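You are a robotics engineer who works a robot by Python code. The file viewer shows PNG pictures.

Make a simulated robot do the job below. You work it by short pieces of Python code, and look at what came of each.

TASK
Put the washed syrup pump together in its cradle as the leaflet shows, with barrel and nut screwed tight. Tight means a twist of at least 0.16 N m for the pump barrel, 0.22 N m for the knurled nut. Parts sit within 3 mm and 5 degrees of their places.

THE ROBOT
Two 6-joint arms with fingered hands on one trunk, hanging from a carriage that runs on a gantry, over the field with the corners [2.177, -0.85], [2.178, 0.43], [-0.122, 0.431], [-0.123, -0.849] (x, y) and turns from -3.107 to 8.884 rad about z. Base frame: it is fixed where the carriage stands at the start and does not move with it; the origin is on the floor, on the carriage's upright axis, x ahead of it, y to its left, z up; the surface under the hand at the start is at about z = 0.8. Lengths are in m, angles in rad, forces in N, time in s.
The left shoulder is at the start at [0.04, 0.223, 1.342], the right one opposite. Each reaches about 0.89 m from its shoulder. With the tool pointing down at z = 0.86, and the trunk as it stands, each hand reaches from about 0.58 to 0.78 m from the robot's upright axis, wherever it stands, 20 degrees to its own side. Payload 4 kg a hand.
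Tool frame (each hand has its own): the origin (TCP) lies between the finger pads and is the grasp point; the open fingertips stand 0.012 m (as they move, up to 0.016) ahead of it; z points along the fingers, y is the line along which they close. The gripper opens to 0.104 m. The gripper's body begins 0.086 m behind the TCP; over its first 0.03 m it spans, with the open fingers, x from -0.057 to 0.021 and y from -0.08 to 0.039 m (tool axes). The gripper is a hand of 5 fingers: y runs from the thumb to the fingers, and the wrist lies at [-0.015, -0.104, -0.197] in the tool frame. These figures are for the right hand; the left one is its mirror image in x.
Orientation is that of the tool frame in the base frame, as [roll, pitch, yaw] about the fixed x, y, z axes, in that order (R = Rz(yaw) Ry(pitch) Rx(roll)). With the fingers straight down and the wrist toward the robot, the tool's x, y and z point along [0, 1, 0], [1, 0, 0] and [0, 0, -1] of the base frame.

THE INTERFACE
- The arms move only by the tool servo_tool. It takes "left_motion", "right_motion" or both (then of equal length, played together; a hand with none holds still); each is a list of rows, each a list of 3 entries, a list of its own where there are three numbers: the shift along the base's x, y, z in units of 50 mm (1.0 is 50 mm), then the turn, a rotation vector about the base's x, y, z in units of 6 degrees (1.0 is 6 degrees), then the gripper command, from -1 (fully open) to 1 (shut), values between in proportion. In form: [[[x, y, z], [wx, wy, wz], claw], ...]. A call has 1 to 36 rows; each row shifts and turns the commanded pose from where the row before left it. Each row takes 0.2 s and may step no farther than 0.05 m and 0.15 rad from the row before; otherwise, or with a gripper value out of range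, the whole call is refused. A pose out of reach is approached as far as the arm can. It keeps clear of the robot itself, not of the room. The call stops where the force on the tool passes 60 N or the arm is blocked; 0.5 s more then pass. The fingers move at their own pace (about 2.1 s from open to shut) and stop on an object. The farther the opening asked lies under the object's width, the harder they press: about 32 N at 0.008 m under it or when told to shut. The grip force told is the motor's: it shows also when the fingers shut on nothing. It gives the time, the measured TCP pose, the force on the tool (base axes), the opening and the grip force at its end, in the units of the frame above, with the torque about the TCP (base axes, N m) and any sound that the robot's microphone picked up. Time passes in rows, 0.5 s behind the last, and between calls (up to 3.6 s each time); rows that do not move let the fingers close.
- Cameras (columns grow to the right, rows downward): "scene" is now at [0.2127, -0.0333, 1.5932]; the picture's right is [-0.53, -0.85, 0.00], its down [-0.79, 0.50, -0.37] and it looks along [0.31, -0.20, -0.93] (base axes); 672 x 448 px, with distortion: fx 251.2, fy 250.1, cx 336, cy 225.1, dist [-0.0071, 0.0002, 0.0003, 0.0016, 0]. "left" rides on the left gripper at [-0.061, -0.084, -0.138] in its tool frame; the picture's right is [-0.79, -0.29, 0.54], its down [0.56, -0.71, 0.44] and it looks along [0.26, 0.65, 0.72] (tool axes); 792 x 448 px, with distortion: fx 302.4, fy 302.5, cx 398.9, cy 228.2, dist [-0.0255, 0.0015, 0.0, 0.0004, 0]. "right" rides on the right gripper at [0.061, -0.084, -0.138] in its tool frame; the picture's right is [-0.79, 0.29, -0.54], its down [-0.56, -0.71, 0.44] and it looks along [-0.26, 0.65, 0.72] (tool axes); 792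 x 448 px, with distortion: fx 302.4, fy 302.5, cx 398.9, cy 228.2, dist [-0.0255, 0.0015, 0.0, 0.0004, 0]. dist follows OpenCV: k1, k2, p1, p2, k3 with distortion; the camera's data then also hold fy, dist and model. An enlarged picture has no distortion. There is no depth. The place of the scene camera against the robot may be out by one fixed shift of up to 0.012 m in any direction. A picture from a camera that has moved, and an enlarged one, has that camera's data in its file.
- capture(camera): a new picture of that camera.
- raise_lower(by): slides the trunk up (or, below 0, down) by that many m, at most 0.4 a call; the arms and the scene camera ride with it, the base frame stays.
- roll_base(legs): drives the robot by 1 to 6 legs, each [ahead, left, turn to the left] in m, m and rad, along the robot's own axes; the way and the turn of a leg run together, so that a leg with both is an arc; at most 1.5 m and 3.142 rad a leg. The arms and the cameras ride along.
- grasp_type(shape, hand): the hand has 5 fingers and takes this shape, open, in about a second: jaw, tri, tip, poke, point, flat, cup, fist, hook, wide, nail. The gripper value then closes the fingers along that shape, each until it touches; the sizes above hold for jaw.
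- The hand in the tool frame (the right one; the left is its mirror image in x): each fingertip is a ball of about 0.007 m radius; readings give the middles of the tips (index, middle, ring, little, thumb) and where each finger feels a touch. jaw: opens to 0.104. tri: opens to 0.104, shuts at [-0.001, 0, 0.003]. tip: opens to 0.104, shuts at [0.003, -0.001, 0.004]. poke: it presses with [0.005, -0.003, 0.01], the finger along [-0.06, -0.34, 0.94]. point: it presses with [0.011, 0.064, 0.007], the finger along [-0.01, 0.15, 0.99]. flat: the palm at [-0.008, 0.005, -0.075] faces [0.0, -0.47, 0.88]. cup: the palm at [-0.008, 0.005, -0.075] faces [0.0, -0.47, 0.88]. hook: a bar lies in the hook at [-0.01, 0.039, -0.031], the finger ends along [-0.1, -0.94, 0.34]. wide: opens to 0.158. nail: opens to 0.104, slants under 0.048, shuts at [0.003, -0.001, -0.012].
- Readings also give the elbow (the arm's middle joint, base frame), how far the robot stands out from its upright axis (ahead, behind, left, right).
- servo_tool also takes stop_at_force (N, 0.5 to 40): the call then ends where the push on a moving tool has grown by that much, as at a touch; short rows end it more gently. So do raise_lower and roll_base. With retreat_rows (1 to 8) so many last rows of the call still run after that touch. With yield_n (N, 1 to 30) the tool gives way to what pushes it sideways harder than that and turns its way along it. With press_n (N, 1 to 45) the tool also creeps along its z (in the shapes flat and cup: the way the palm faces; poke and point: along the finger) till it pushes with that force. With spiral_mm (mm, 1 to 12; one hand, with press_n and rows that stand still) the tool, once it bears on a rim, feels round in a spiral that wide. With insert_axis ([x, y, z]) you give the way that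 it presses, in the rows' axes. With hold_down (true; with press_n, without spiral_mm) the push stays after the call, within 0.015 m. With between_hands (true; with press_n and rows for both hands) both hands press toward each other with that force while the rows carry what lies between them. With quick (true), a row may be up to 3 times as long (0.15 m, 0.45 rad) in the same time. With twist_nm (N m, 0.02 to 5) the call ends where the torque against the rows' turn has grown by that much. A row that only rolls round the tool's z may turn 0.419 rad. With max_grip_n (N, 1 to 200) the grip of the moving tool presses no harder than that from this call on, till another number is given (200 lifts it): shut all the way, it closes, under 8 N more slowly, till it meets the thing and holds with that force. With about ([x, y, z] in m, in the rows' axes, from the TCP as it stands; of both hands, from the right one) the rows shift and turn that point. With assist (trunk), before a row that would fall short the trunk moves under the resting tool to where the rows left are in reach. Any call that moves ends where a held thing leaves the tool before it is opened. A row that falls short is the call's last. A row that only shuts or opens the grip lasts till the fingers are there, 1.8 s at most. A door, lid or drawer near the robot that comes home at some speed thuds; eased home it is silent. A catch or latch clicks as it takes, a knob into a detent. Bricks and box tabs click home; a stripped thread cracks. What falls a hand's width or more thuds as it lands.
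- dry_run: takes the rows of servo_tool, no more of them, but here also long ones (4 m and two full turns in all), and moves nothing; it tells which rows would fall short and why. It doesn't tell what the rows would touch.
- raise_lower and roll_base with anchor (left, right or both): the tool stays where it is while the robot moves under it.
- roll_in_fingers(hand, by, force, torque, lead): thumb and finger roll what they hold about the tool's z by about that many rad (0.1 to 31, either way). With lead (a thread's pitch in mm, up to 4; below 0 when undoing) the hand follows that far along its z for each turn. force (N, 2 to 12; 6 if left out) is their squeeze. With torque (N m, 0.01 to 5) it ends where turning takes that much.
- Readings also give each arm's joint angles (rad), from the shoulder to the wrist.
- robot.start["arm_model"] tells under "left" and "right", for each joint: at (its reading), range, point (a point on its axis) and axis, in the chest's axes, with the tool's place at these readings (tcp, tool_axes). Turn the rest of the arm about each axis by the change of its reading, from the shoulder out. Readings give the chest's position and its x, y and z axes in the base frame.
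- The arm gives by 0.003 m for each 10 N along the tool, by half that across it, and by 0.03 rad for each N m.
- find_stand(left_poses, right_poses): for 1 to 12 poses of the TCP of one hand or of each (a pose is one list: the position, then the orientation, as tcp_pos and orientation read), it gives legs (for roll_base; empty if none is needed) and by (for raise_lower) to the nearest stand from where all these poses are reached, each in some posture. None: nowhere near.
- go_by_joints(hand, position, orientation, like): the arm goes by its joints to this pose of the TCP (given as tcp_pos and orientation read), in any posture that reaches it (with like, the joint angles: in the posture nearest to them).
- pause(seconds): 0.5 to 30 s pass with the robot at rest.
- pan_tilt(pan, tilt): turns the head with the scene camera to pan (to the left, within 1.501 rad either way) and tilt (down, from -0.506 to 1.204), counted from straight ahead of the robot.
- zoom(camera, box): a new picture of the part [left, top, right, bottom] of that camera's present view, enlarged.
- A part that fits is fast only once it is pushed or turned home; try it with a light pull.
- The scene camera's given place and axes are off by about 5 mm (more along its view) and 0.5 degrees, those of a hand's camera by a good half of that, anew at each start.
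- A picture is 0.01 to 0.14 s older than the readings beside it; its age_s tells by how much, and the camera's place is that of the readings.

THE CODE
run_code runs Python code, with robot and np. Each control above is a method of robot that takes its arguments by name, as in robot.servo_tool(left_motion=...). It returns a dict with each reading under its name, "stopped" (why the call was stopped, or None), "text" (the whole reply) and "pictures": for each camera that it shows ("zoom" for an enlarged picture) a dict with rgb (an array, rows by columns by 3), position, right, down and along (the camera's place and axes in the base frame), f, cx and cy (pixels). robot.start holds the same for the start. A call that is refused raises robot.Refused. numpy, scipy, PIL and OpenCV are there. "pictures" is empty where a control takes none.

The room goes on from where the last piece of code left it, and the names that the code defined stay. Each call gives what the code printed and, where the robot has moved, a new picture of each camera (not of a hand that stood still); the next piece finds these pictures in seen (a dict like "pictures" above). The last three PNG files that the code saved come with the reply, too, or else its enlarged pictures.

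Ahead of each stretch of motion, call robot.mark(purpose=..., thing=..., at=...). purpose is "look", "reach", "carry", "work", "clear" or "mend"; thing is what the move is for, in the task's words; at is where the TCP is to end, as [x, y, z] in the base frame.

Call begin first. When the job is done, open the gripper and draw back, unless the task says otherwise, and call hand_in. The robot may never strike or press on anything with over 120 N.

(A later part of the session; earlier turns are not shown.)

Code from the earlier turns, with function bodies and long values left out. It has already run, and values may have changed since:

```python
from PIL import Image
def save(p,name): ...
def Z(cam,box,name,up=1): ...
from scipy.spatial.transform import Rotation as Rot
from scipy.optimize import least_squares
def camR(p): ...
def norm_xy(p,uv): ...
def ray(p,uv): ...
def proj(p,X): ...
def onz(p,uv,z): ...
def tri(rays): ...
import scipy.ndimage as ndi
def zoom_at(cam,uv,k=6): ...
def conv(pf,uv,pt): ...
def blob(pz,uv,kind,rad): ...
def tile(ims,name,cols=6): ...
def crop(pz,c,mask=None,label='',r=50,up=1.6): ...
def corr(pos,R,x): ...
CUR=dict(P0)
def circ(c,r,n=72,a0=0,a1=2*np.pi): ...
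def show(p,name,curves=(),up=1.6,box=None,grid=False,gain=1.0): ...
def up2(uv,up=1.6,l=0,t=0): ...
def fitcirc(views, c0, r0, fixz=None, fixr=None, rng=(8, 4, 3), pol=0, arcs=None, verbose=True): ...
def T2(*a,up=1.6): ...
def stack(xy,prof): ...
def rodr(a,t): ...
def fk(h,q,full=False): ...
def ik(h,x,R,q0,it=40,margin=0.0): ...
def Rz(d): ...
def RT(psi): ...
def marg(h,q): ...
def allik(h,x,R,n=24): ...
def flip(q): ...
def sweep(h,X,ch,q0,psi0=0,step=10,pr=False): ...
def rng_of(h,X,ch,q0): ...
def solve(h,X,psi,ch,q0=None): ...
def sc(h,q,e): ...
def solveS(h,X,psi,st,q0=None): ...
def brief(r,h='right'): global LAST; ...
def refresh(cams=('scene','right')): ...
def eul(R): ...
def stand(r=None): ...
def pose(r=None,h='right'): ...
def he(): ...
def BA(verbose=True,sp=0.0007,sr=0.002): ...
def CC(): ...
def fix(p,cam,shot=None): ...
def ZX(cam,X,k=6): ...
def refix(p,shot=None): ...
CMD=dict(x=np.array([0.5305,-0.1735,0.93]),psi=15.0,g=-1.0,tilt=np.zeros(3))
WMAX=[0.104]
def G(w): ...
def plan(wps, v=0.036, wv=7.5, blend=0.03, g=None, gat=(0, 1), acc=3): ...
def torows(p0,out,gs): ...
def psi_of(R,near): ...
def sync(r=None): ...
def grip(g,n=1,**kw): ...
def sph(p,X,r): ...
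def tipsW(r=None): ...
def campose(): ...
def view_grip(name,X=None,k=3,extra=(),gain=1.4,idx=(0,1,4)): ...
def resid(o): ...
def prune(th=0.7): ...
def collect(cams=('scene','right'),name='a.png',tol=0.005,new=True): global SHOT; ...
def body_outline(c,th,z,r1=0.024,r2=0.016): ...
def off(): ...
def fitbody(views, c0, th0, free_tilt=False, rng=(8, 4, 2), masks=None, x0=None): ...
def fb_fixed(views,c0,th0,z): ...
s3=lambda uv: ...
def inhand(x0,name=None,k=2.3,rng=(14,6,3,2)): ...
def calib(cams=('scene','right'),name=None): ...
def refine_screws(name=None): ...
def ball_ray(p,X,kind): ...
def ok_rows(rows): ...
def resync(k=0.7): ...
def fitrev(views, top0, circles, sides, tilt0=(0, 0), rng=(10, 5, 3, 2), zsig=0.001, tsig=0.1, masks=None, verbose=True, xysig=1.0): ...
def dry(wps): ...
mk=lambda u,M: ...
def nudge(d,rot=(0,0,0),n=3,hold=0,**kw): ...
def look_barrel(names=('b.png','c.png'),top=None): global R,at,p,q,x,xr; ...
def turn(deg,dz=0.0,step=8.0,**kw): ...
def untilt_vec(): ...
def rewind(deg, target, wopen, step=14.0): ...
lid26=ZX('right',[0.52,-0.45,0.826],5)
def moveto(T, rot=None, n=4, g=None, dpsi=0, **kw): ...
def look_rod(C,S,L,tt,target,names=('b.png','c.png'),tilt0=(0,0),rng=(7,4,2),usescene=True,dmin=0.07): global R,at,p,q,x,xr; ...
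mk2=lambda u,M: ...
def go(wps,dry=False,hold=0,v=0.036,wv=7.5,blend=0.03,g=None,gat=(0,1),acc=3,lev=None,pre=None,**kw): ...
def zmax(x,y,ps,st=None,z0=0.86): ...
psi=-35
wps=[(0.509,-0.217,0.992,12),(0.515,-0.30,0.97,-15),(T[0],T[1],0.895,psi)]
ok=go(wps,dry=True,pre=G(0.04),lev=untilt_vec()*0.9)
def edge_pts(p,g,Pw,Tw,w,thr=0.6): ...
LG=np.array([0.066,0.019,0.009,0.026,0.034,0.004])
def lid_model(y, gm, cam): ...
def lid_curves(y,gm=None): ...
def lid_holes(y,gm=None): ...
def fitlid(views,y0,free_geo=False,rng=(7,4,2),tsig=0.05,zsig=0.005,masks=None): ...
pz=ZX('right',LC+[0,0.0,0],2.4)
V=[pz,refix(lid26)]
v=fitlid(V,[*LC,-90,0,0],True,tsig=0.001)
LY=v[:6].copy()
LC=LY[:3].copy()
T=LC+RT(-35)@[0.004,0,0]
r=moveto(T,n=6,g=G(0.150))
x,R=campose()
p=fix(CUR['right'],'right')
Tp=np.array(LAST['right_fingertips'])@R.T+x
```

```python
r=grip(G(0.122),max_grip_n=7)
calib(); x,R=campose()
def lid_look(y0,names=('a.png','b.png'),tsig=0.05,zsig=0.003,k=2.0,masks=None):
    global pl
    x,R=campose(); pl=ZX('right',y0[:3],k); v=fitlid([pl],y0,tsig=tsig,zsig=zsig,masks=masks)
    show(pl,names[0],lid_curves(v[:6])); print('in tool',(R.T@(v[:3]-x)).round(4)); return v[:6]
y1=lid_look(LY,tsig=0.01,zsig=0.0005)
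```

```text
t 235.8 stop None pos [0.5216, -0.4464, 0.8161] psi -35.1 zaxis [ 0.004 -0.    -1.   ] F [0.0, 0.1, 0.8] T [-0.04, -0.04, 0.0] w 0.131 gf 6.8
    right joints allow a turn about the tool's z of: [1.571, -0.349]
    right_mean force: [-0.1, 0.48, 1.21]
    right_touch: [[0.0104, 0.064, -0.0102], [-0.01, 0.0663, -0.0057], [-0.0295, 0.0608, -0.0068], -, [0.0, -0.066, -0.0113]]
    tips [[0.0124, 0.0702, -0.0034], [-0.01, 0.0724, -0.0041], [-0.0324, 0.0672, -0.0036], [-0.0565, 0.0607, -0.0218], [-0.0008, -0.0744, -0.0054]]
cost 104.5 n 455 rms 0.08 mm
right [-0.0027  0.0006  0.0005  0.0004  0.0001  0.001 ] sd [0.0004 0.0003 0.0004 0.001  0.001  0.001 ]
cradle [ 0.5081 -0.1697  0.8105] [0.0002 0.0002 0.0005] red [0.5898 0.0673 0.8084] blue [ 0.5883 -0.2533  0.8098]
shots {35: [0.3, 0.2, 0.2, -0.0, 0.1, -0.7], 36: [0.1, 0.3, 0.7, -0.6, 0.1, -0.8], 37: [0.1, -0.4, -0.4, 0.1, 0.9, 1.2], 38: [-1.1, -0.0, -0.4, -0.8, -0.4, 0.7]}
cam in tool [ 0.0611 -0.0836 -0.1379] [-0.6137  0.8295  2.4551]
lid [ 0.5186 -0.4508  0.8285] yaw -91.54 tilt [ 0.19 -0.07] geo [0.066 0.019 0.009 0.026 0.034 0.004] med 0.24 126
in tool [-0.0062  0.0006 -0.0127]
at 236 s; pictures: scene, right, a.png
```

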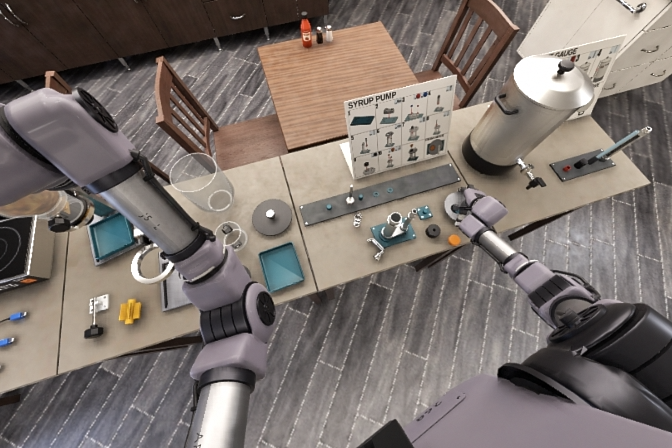

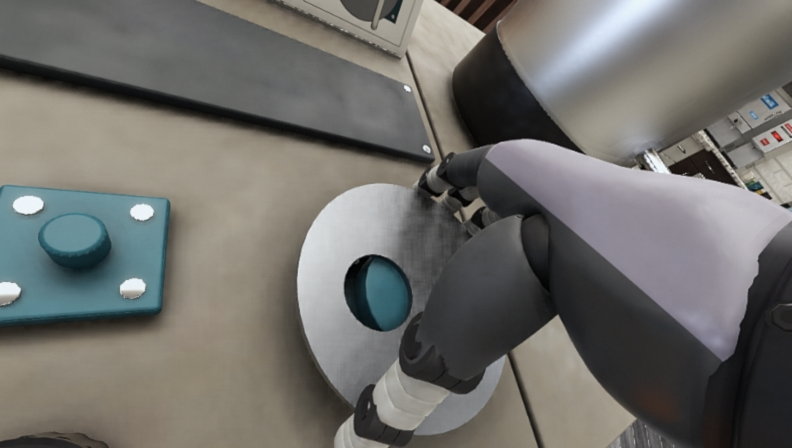

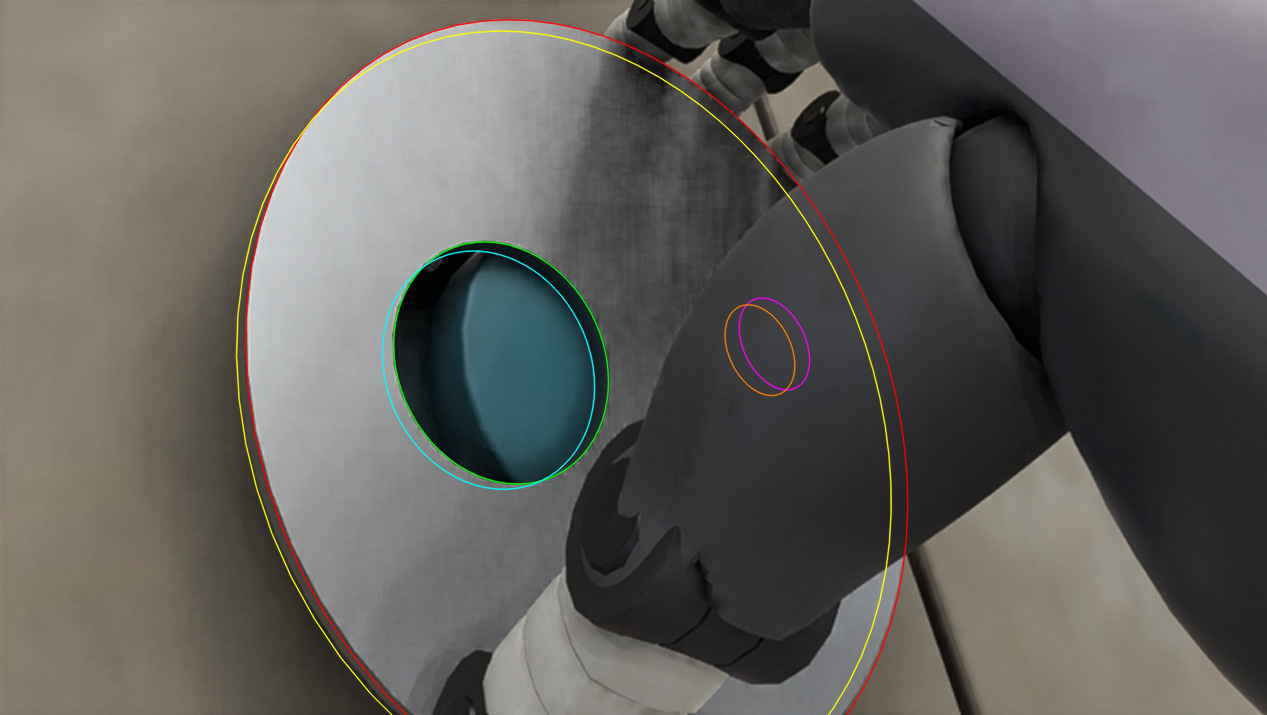

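```python
r=grip(G(0.110),max_grip_n=26)
robot.mark(purpose="carry",thing="lid",at=[0.512,-0.166,0.9345])
sync(); r=nudge([0,0,0.03],n=3,hold=2); print(r['right_fingertips'])
calib(); x,R=campose()
y2=lid_look(np.array([*(x+R@[-0.0062,0.0006,-0.0127]),-91.5,0,0]),rng=None) if False else lid_look(np.array([*(x+R@[-0.0062,0.0006,-0.0127]),-91.5,0,0]))
```

```text
t 236.5 stop None pos [0.5216, -0.4448, 0.8175] psi -35.1 zaxis [ 0.004  0.001 -1.   ] F [-0.4, 0.7, 4.9] T [0.09, 0.17, -0.05] w 0.1305 gf 25.8
    right joints allow a turn about the tool's z of: [1.571, -0.349]
    right_mean force: [0.11, 0.45, 2.82]
    right_touch: [[0.0108, 0.064, -0.0093], [-0.0106, 0.0664, -0.0055], [-0.0297, 0.0623, -0.0062], -, [0.0005, -0.065, -0.0088]]
    tips [[0.0116, 0.0684, -0.0033], [-0.011, 0.0696, -0.0027], [-0.0317, 0.0659, -0.0044], [-0.0558, 0.0595, -0.0209], [-0.0003, -0.0716, -0.0045]]
t 237.9 stop stopped in row 5 (right hand): the held thing left the tool; the commanded pose is now the measured one pos [0.5214, -0.4472, 0.8461] psi -35.1 zaxis [ 0.004 -0.002 -1.   ] F [-0.8, -0.3, -0.3] T [-0.01, 0.0, 0.02] w 0.109 gf 0.0
    right joints allow a turn about the tool's z of: [1.745, -0.349] | stopped in row 5 (right hand): the held thing left the tool; the commanded pose is now the measured one
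    right_mean force: [-0.84, 0.1, 1.54]
[[0.0114, 0.061, 0.0014], [-0.01, 0.0621, 0.002], [-0.0313, 0.0616, -0.002], [-0.0549, 0.0571, -0.0197], [-0.0006, -0.062, 0.0011]]
cost 107.9 n 469 rms 0.08 mm
right [-0.0027  0.0006  0.0005  0.0005  0.      0.0008] sd [0.0004 0.0003 0.0004 0.001  0.001  0.001 ]
cradle [ 0.5081 -0.1697  0.8105] [0.0002 0.0002 0.0005] red [0.5897 0.0673 0.8083] blue [ 0.5883 -0.2533  0.8098]
shots {36: [0.1, 0.2, 0.8, -0.6, 0.1, -0.7], 37: [0.2, -0.5, -0.3, -0.1, 0.9, 1.3], 38: [-1.0, -0.1, -0.4, -0.9, -0.5, 0.8], 39: [-0.7, 0.5, -0.4, 0.6, -1.1, -1.2]}
cam in tool [ 0.0605 -0.0824 -0.1372] [-0.6145  0.829   2.4586]
lid [ 0.5197 -0.4536  0.8577] yaw -89.97 tilt [0.46 0.67] geo [0.066 0.019 0.009 0.026 0.034 0.004] med 0.51 54
in tool [-0.0059  0.0019 -0.0126]
at 238 s; pictures: scene, right, a.png
```

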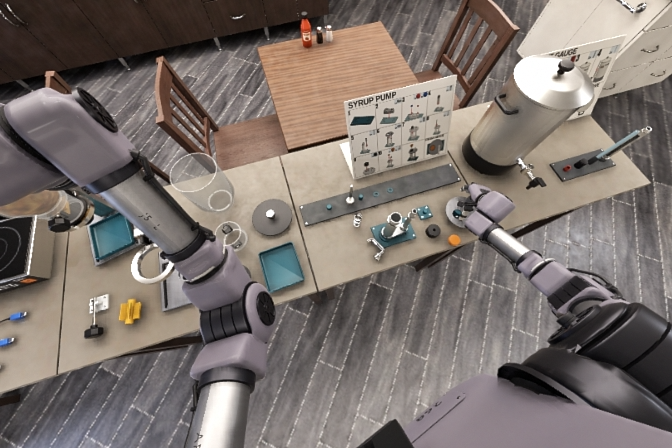

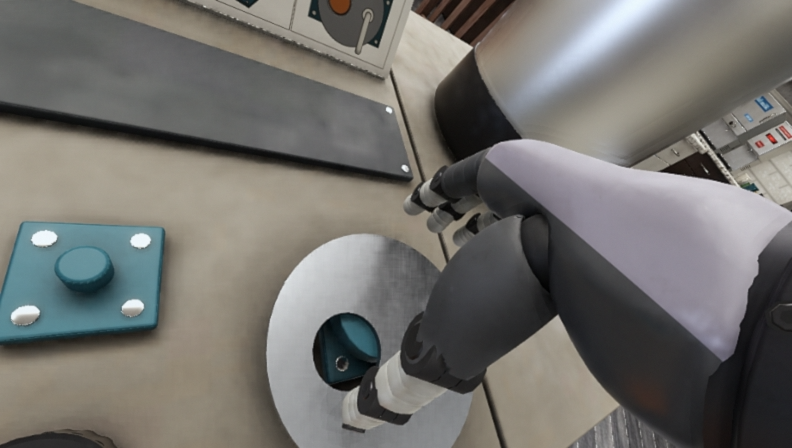

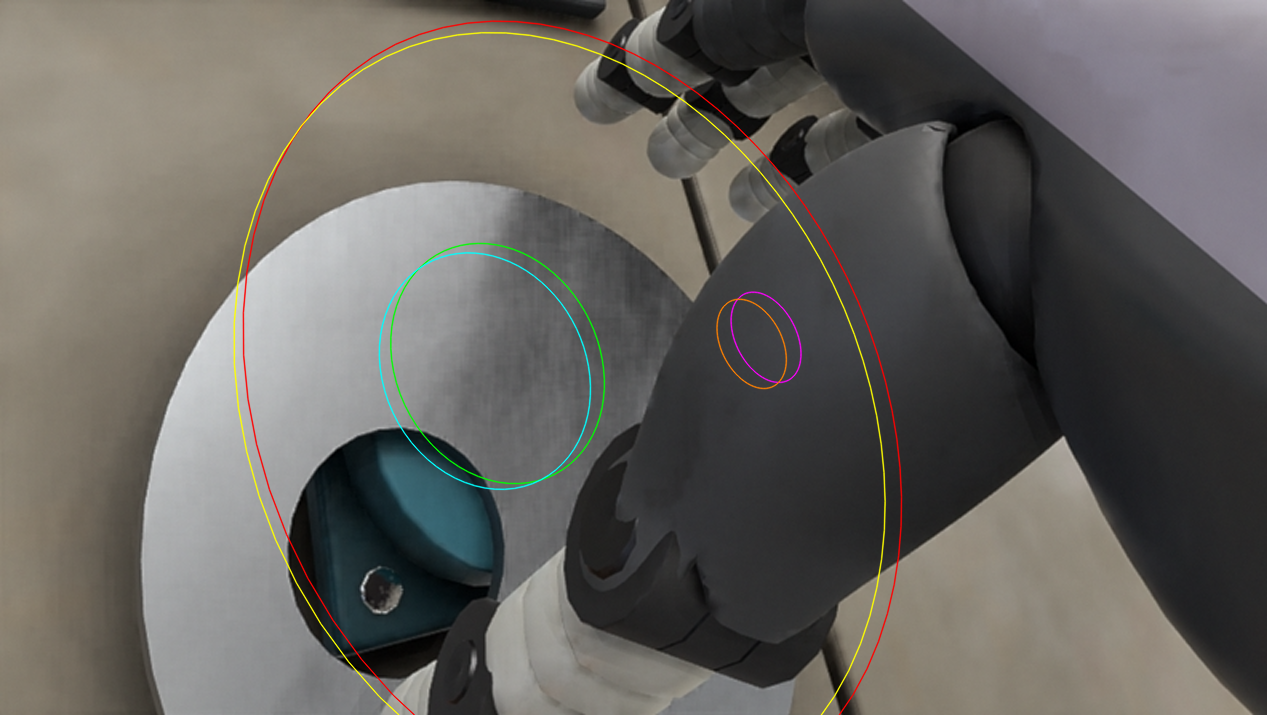

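```python
x,R=campose()
p1=ZX('right',np.array([0.497,-0.435,0.825]),1.25); p2=ZX('scene',np.array([0.497,-0.435,0.825]),6)
try:
    r=robot.capture(camera='left'); Image.fromarray(np.asarray(r['pictures']['left']['rgb']).astype(np.uint8)).save('c.png')
except Exception as e: print(e)
show(p1,'a.png',lid_curves(LY)[:3]); show(p2,'b.png',lid_curves(LY)[:3],up=2)
print(p1['rgb'].shape,p2['rgb'].shape)
```

```text
(447, 792, 3) (448, 672, 3)
at 238 s; pictures: c.png, a.png, b.png
```

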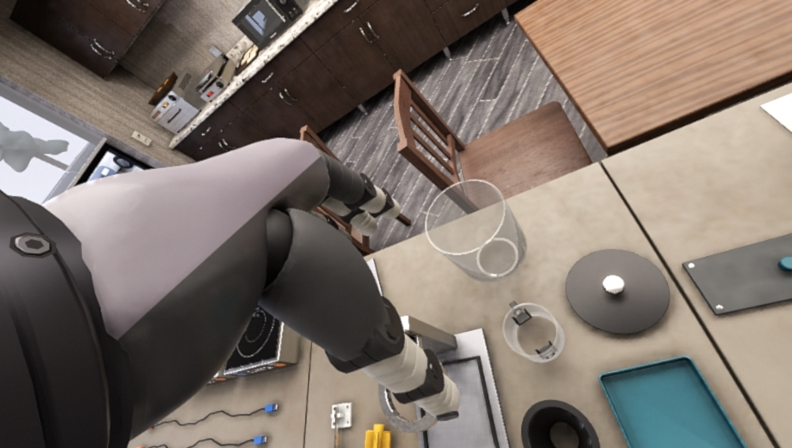

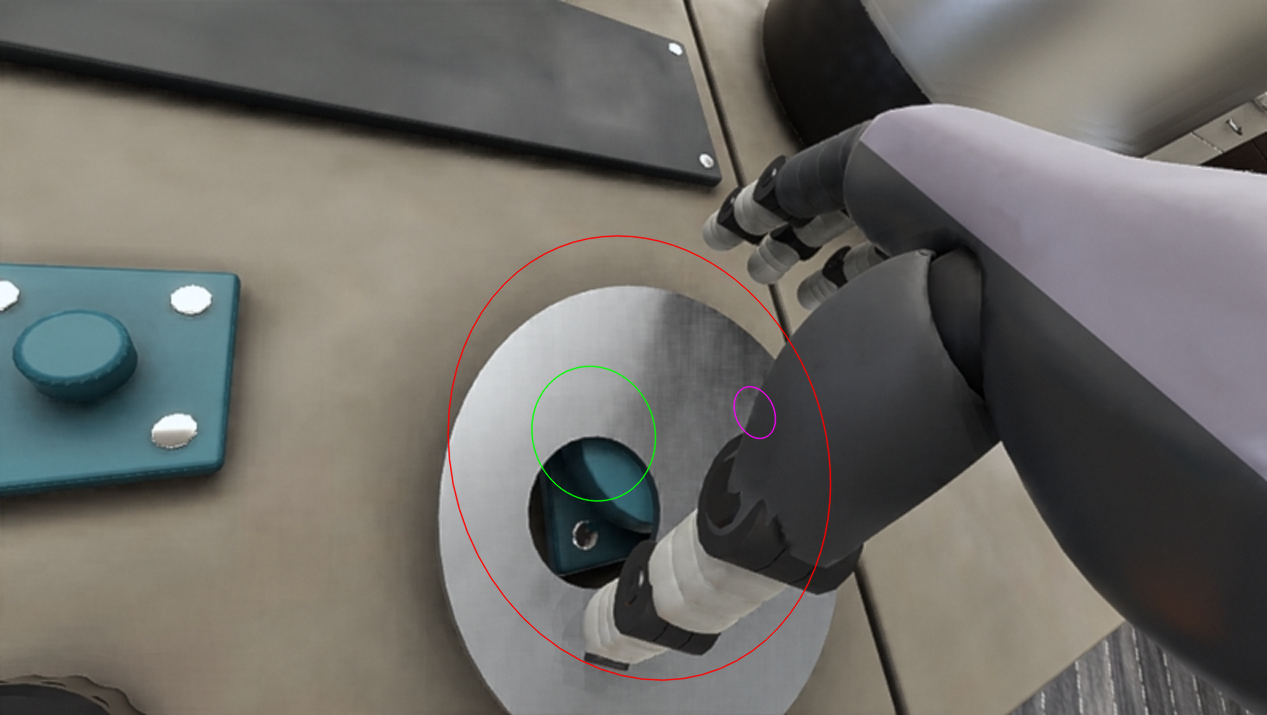

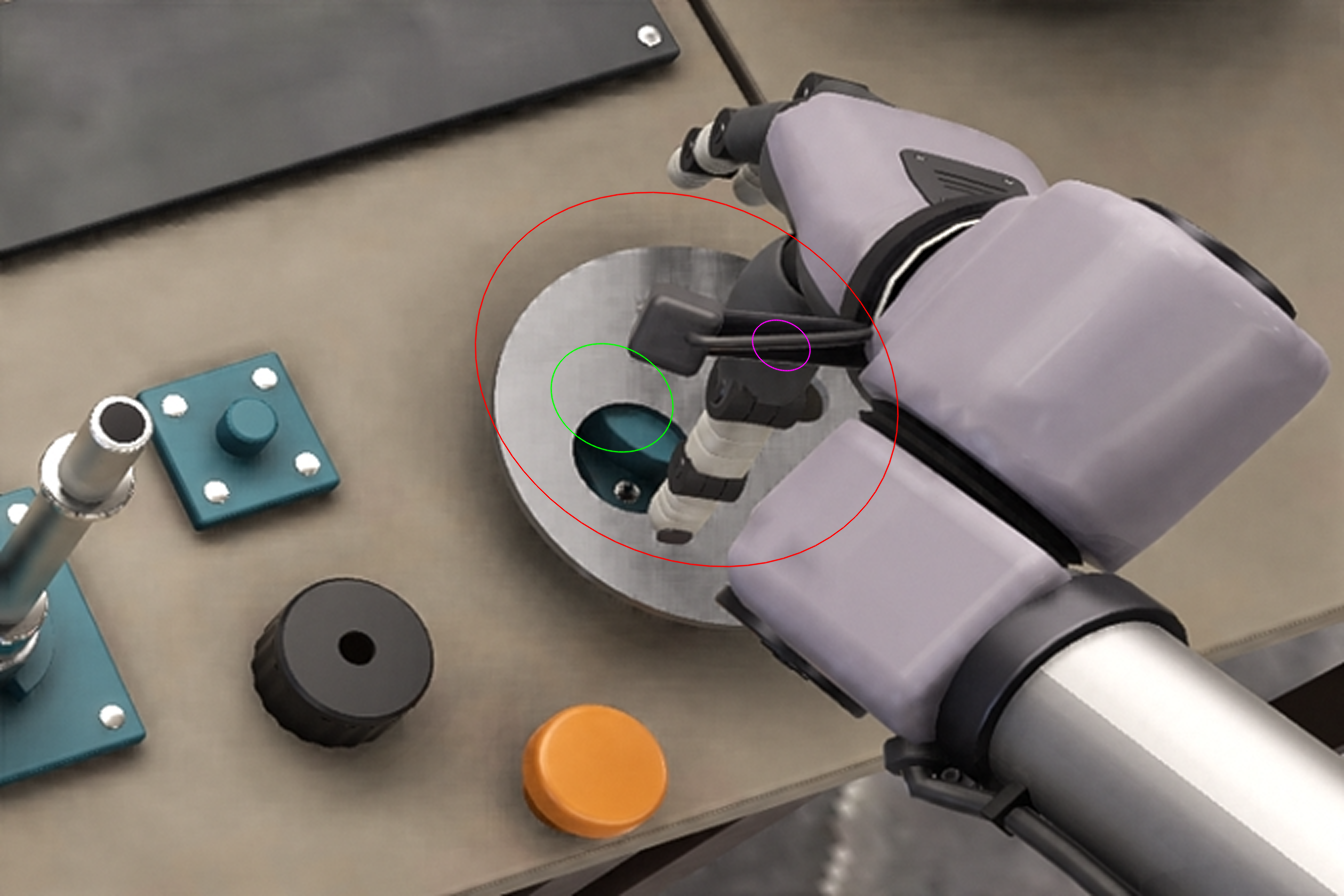

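```python
c=onz(p2,np.array([630/2,457/2]),0.8286); print(c)
y0=np.array([c[0],c[1]-0.026,0.8286,-90,0,0])
v=fitlid([p1,p2],y0,rng=(12,7,4,2),tsig=0.1,zsig=0.005)
show(p1,'a.png',lid_curves(v[:6])); show(p2,'b.png',lid_curves(v[:6]),up=2)
LY2=v[:6].copy()
# the stand's top
e=np.array([onz(pz,np.array(u)/1.6,0.8246) for u in [(485,350),(495,290),(490,410),(515,465),(540,485)]]); print(e)
from scipy.optimize import least_squares
s=least_squares(lambda y:np.hypot(e[:,0]-y[0],e[:,1]-y[1])-y[2],[0.518,-0.449,0.028]); print(s.x)
```

```text
[ 0.4972 -0.4191  0.8286]
lid [ 0.4986 -0.4463  0.8281] yaw -87.48 tilt [ 0.13 -0.26] geo [0.066 0.019 0.009 0.026 0.034 0.004] med 0.3 265
[[ 0.5235 -0.4207  0.8246]
 [ 0.5341 -0.4238  0.8246]
 [ 0.513  -0.4204  0.8246]
 [ 0.5031 -0.4238  0.8246]
 [ 0.4991 -0.4279  0.8246]]
[ 0.5189 -0.4499  0.03  ]
at 238 s; pictures: a.png, b.png
```

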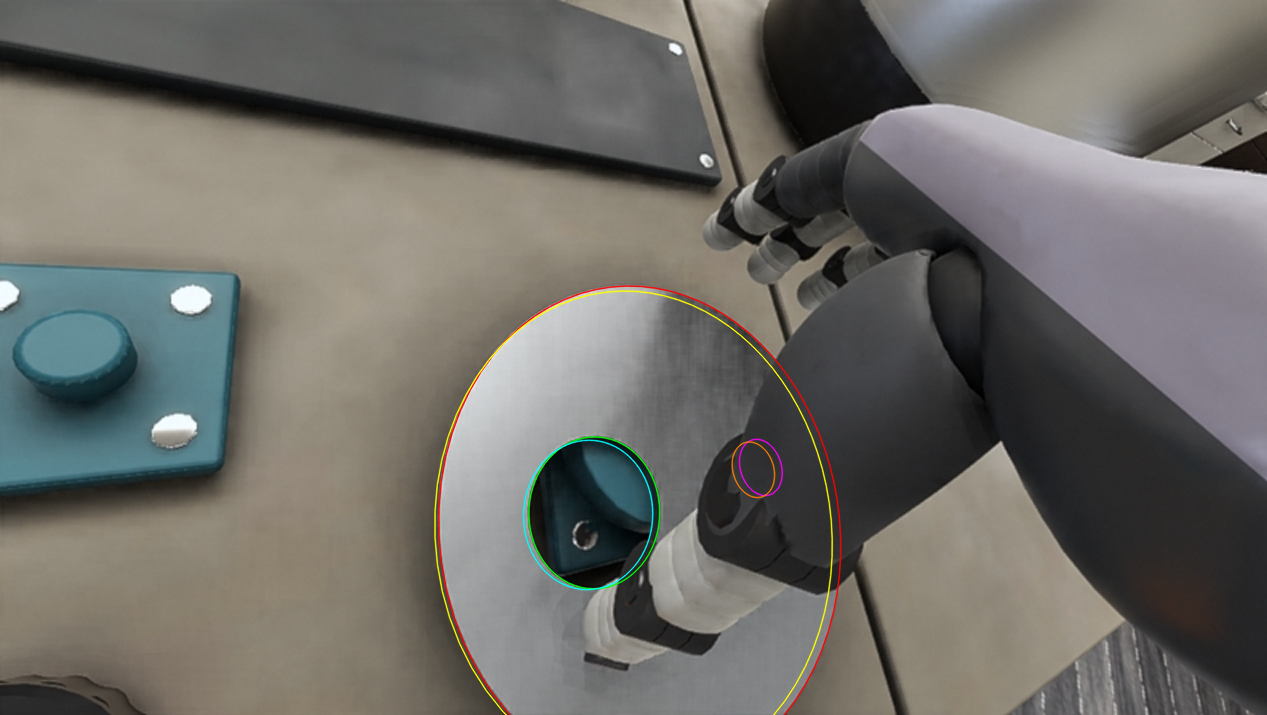

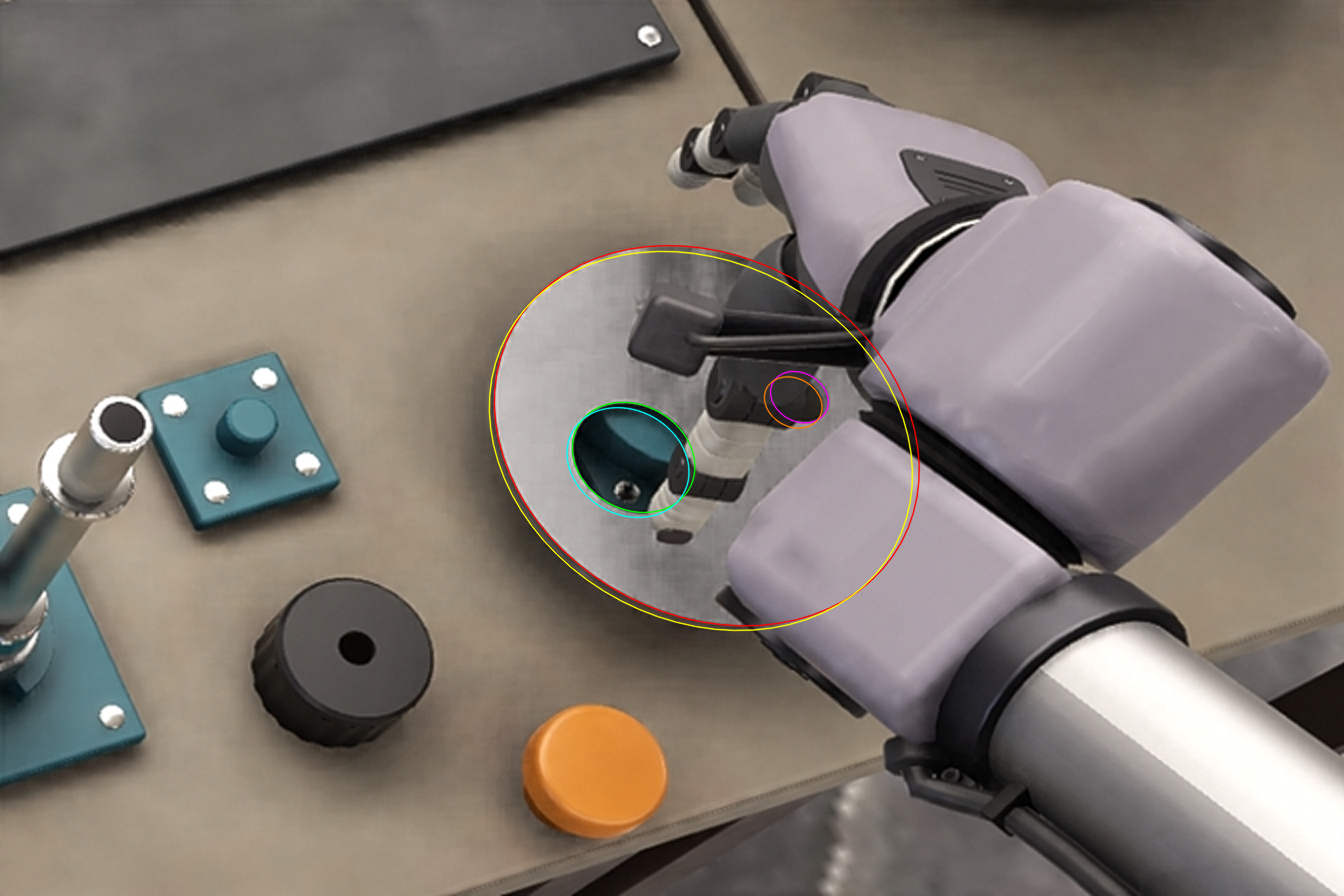

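```python
x,R=campose()
Tp=np.array(LAST['right_fingertips'])@R.T+x
def tool_grid(x0,ys,zs):
    cv=[]
    for y in ys: cv.append(np.array([[x0,y,z] for z in np.linspace(zs[0],zs[-1],10)])@R.T+x)
    for z in zs: cv.append(np.array([[x0,y,z] for y in np.linspace(ys[0],ys[-1],10)])@R.T+x)
    return cv
pt=ZX('right',x+R@[0,-0.06,-0.025],3.2)
show(pt,'a.png',[sph(pt,Tp[4],0.007)],gain=1.3)
pf=ZX('right',x+R@[0,0.062,-0.02],5)
show(pf,'b.png',[sph(pf,Tp[i],0.007) for i in range(3)],gain=1.5)
ps=ZX('scene',x+R@[0,-0.02,-0.02],6)
u=proj(ps,x).astype(int); print(u)
show(ps,'c.png',[sph(ps,Tp[i],0.007) for i in (0,1,2,4)],up=4,box=(u[0]-120,u[1]-110,u[0]+140,u[1]+130),gain=1.2)
```

```text
[324 210]
at 238 s; pictures: a.png, b.png, c.png
```

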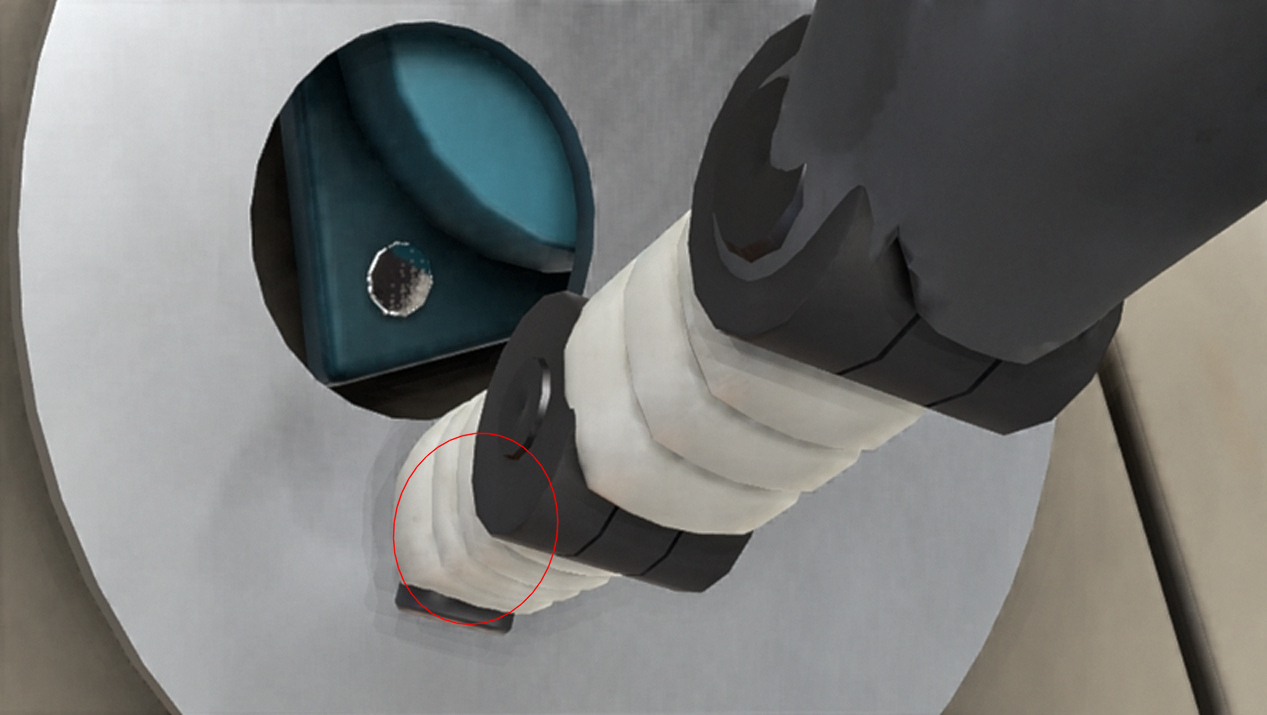

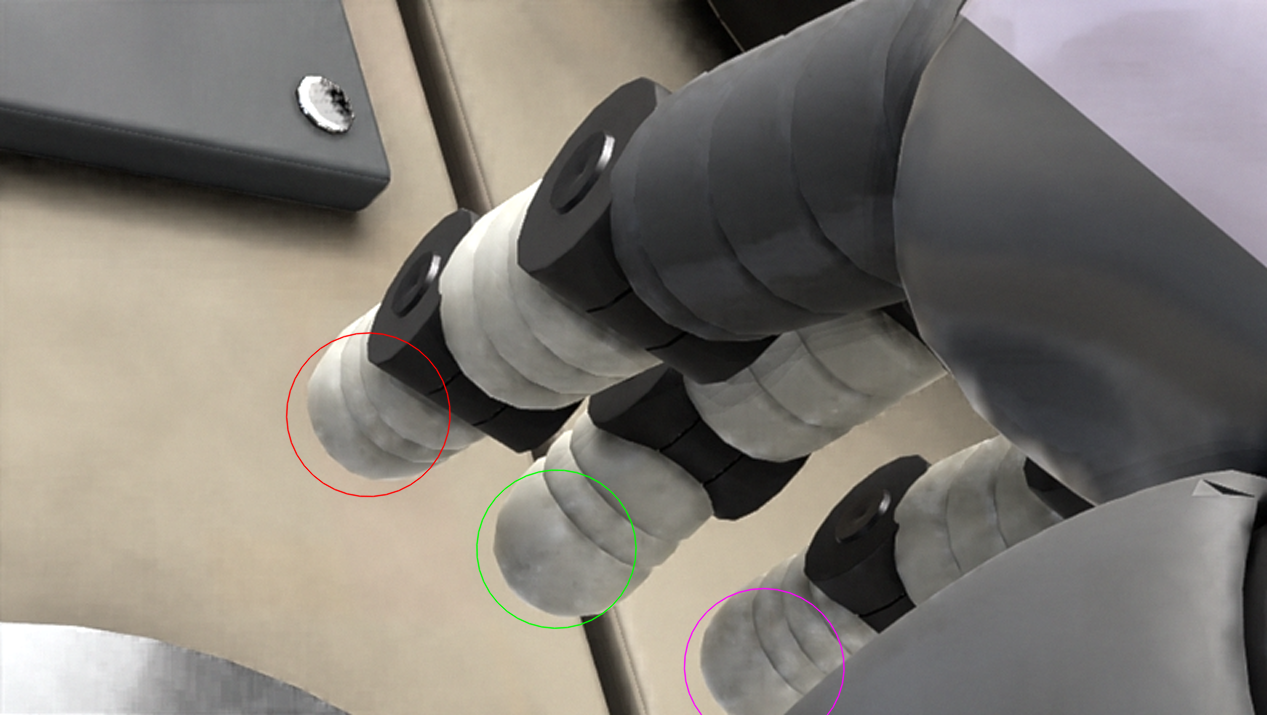

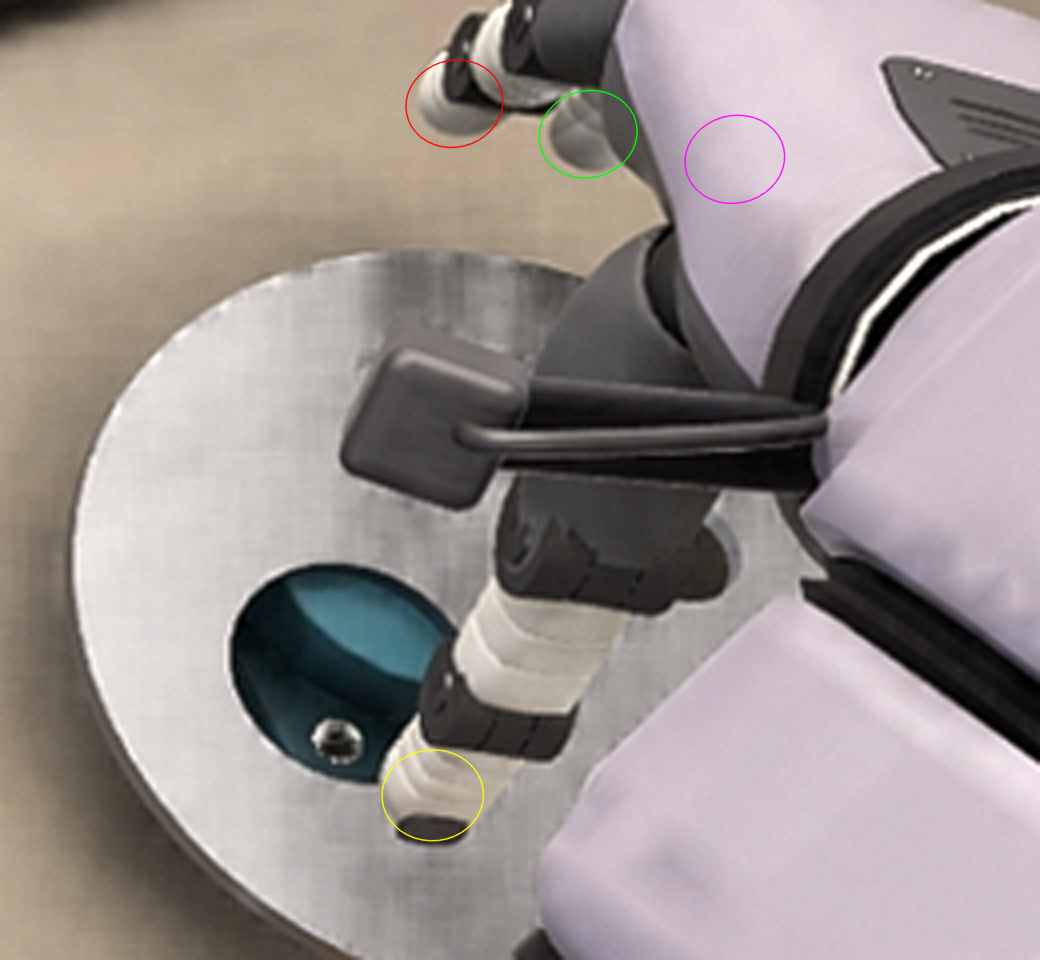

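```python
def tool(P): return R.T@(np.array(P)-x)
o=np.array([u[0]-120,u[1]-110])
def tri2(pa,ua,pb,ub):
    da=ray(pa,np.array(ua,float)); db=ray(pb,np.array(ub,float))
    if isinstance(da,tuple): da=da[1]; db=db[1]
    a=np.array(pa['position']); b=np.array(pb['position']); t=np.linalg.lstsq(np.stack([da,-db],1),b-a,rcond=None)[0]
    return 0.5*(a+t[0]*da+b+t[1]*db),np.linalg.norm(a+t[0]*da-b-t[1]*db)
for nm,pa,ua,ub in [('thumbIP',pt,(528,408),(443,697)),('thumbMCP',pt,(760,185),(522,545)),('nail',pt,(452,612),(432,830)),('idxDIP',pf,(415,285),(461,55)),('idxPIP',pf,(582,172),(521,22))]:
    P,e=tri2(pa,np.array(ua)/1.6,ps,np.array(ub)/4+o); print(nm,tool(P).round(4),round(e,4))
praw=fix(CUR['right'],'right')
def onx(p,uv,x0):
    d=ray(p,np.array(uv,float)); d=d[1] if isinstance(d,tuple) else d
    c=tool(p['position']); d=R.T@d; return c+d*(x0-c[0])/d[0]
for x0 in(0.008,0.01):
    print('IP now',onx(pt,np.array((528,408))/1.6,x0).round(4),'raw',onx(praw,(367,388),x0).round(4),'gripping',onx(praw,(366,407),x0).round(4),'open',onx(praw,(366,412),x0).round(4))
print(LAST['right_fingertips'])
```

```text
thumbIP [ 0.0073 -0.0566 -0.0186] 0.0004
thumbMCP [ 0.0096 -0.0443 -0.0467] 0.0004
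nail [-0.0012 -0.0683  0.0008] 0.0004
idxDIP [ 0.018   0.0573 -0.0164] 0.0007
idxPIP [ 0.0188  0.0487 -0.0408] 0.0006
IP now [ 0.008  -0.0569 -0.0196] raw [ 0.008  -0.0564 -0.0186] gripping [ 0.008  -0.0633 -0.023 ] open [ 0.008  -0.065  -0.0243]
IP now [ 0.01   -0.0579 -0.0239] raw [ 0.01   -0.0574 -0.0228] gripping [ 0.01   -0.0641 -0.0271] open [ 0.01   -0.0657 -0.0284]
[[0.0114, 0.061, 0.0014], [-0.01, 0.0621, 0.002], [-0.0313, 0.0616, -0.002], [-0.0549, 0.0571, -0.0197], [-0.0006, -0.062, 0.0011]]
at 238 s; pictures: none, as the robot has not moved
```

```python
sync()
PED=np.array([0.519,-0.450])
a=np.array([np.cos(np.radians(LY2[3])),np.sin(np.radians(LY2[3])),0]); psi=LY2[3]+6
w0=0.094
TH=LY2[:3]-0.029*a
T=TH-RT(psi)@[0,-(w0/2+0.007),0]; print(T,psi,np.linalg.norm(TH[:2]-PED))
wp=[(T[0],T[1],0.858,psi),(T[0],T[1],0.828,psi),(T[0],T[1]+0.01,0.87,psi),(0.50,-0.40,0.96,-83),(0.503,-0.34,1.0,-85),(0.5078,-0.199,1.0,-85.5),(0.5078,-0.199,0.97,-85.5)]
print(dry(wp))
q=np.array(LAST['right_joint angles']); st=stand()
for w in wp:
    q,e=solveS('right',w[:3],w[3],st,q); x_,R_,P_,A_=fk('right',q,True); print(np.round(w,3),q.round(2),round(e,4),'elbow',P_[2].round(3))
# neck radius from a sharp view
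```

```text
[ 0.5053 -0.4707  0.8281] -81.47600823158838 0.03924304417220445
(True, 'every row is in reach')
[  0.505  -0.471   0.858 -81.476] [-0.17  0.66  0.    1.22  0.01 -1.16  1.76] 0.0 elbow [ 0.025 -0.433 -0.274]
[  0.505  -0.471   0.828 -81.476] [-0.1   0.6   0.    1.07 -0.05 -1.06  1.74] 0.0 elbow [ 0.043 -0.416 -0.286]
[  0.505  -0.461   0.87  -81.476] [-0.19  0.67  0.    1.3   0.02 -1.22  1.77] 0.0 elbow [ 0.018 -0.436 -0.271]
[  0.5   -0.4    0.96 -83.  ] [-0.31  0.77  0.    1.75  0.12 -1.58  1.89] 0.0 elbow [-0.007 -0.463 -0.244]
[  0.503  -0.34    1.    -85.   ] [-0.21  0.65  0.    1.9   0.01 -1.84  1.84] 0.0 elbow [ 0.013 -0.43  -0.275]
[  0.508  -0.199   1.    -85.5  ] [ 0.01  0.1   0.    1.85 -0.57 -1.93  1.56] 0.0001 elbow [ 0.075 -0.259 -0.342]
[  0.508  -0.199   0.97  -85.5  ] [-0.01  0.1   0.    1.77 -0.56 -1.85  1.61] 0.0 elbow [ 0.067 -0.256 -0.343]
at 238 s; pictures: scene
```

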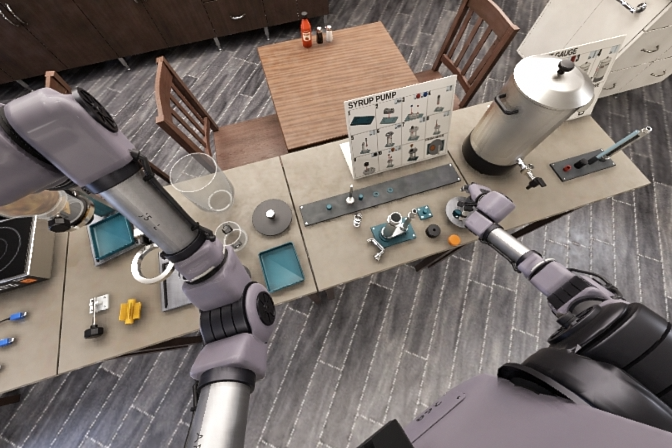

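```python
robot.mark(purpose="mend",thing="lid",at=[float(T[0]),float(T[1]),0.828])
r=go([(0.516,-0.455,0.856,-50),(T[0],T[1],0.853,psi)],g=G(w0),lev=untilt_vec()*0.8)
print(r['right_fingertips'])
calib(); x,R=campose(); print(x,R[:,2])
p1=ZX('right',LY2[:3],1.8); p2=ZX('scene',LY2[:3],6)
v=fitlid([p1,p2],[*LY2[:4],0,0],tsig=0.003,zsig=0.001); LY3=v[:6].copy()
Tp=np.array(LAST['right_fingertips'])@R.T+x
dn=lambda P:np.array([P[0],P[1],0.8285])
ex=[circ(dn(Tp[i]),0.007) for i in (0,1,2,4)]+[circ([*PED,0.8245],0.03)]
show(p1,'a.png',lid_curves(LY3)[:3]+ex); show(p2,'b.png',lid_curves(LY3)[:3]+ex,up=2)
```

```text
t 240.2 stop None pos [0.5041, -0.4723, 0.8501] psi -81.3 zaxis [ 0.001 -0.001 -1.   ] F [-0.3, -0.2, -0.3] T [0.0, -0.02, -0.01] w 0.0927 gf 0.0
    right joints allow a turn about the tool's z of: [1.047, -1.222]
    off cmd mm [-1.2 -1.6 -2.9]
[[0.0113, 0.054, 0.0038], [-0.0101, 0.0533, 0.0038], [-0.0309, 0.0541, 0.0006], [-0.0534, 0.0504, -0.016], [-0.0001, -0.0554, 0.0033]]
cost 109.3 n 478 rms 0.08 mm
right [-0.0027  0.0006  0.0004  0.0004  0.0001  0.0011] sd [0.0004 0.0003 0.0004 0.001  0.001  0.0009]
cradle [ 0.508  -0.1697  0.8105] [0.0002 0.0002 0.0005] red [0.5898 0.0672 0.8083] blue [ 0.5882 -0.2533  0.8098]
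shots {37: [0.2, -0.4, -0.3, -0.2, 0.9, 1.2], 38: [-1.0, 0.0, -0.4, -1.0, -0.4, 0.7], 39: [-0.7, 0.6, -0.4, 0.4, -1.0, -1.3], 40: [-0.2, -0.5, -0.5, 1.2, -1.0, 0.4]}
cam in tool [ 0.0621 -0.0841 -0.1393] [-0.61    0.8284  2.4584]
[ 0.5061 -0.4715  0.8516] [ 0.0042 -0.001  -1.    ]
lid [ 0.4984 -0.4466  0.828 ] yaw -86.85 tilt [-0.01 -0.  ] geo [0.066 0.019 0.009 0.026 0.034 0.004] med 0.31 262
at 240 s; pictures: scene, right, a.png, b.png
```

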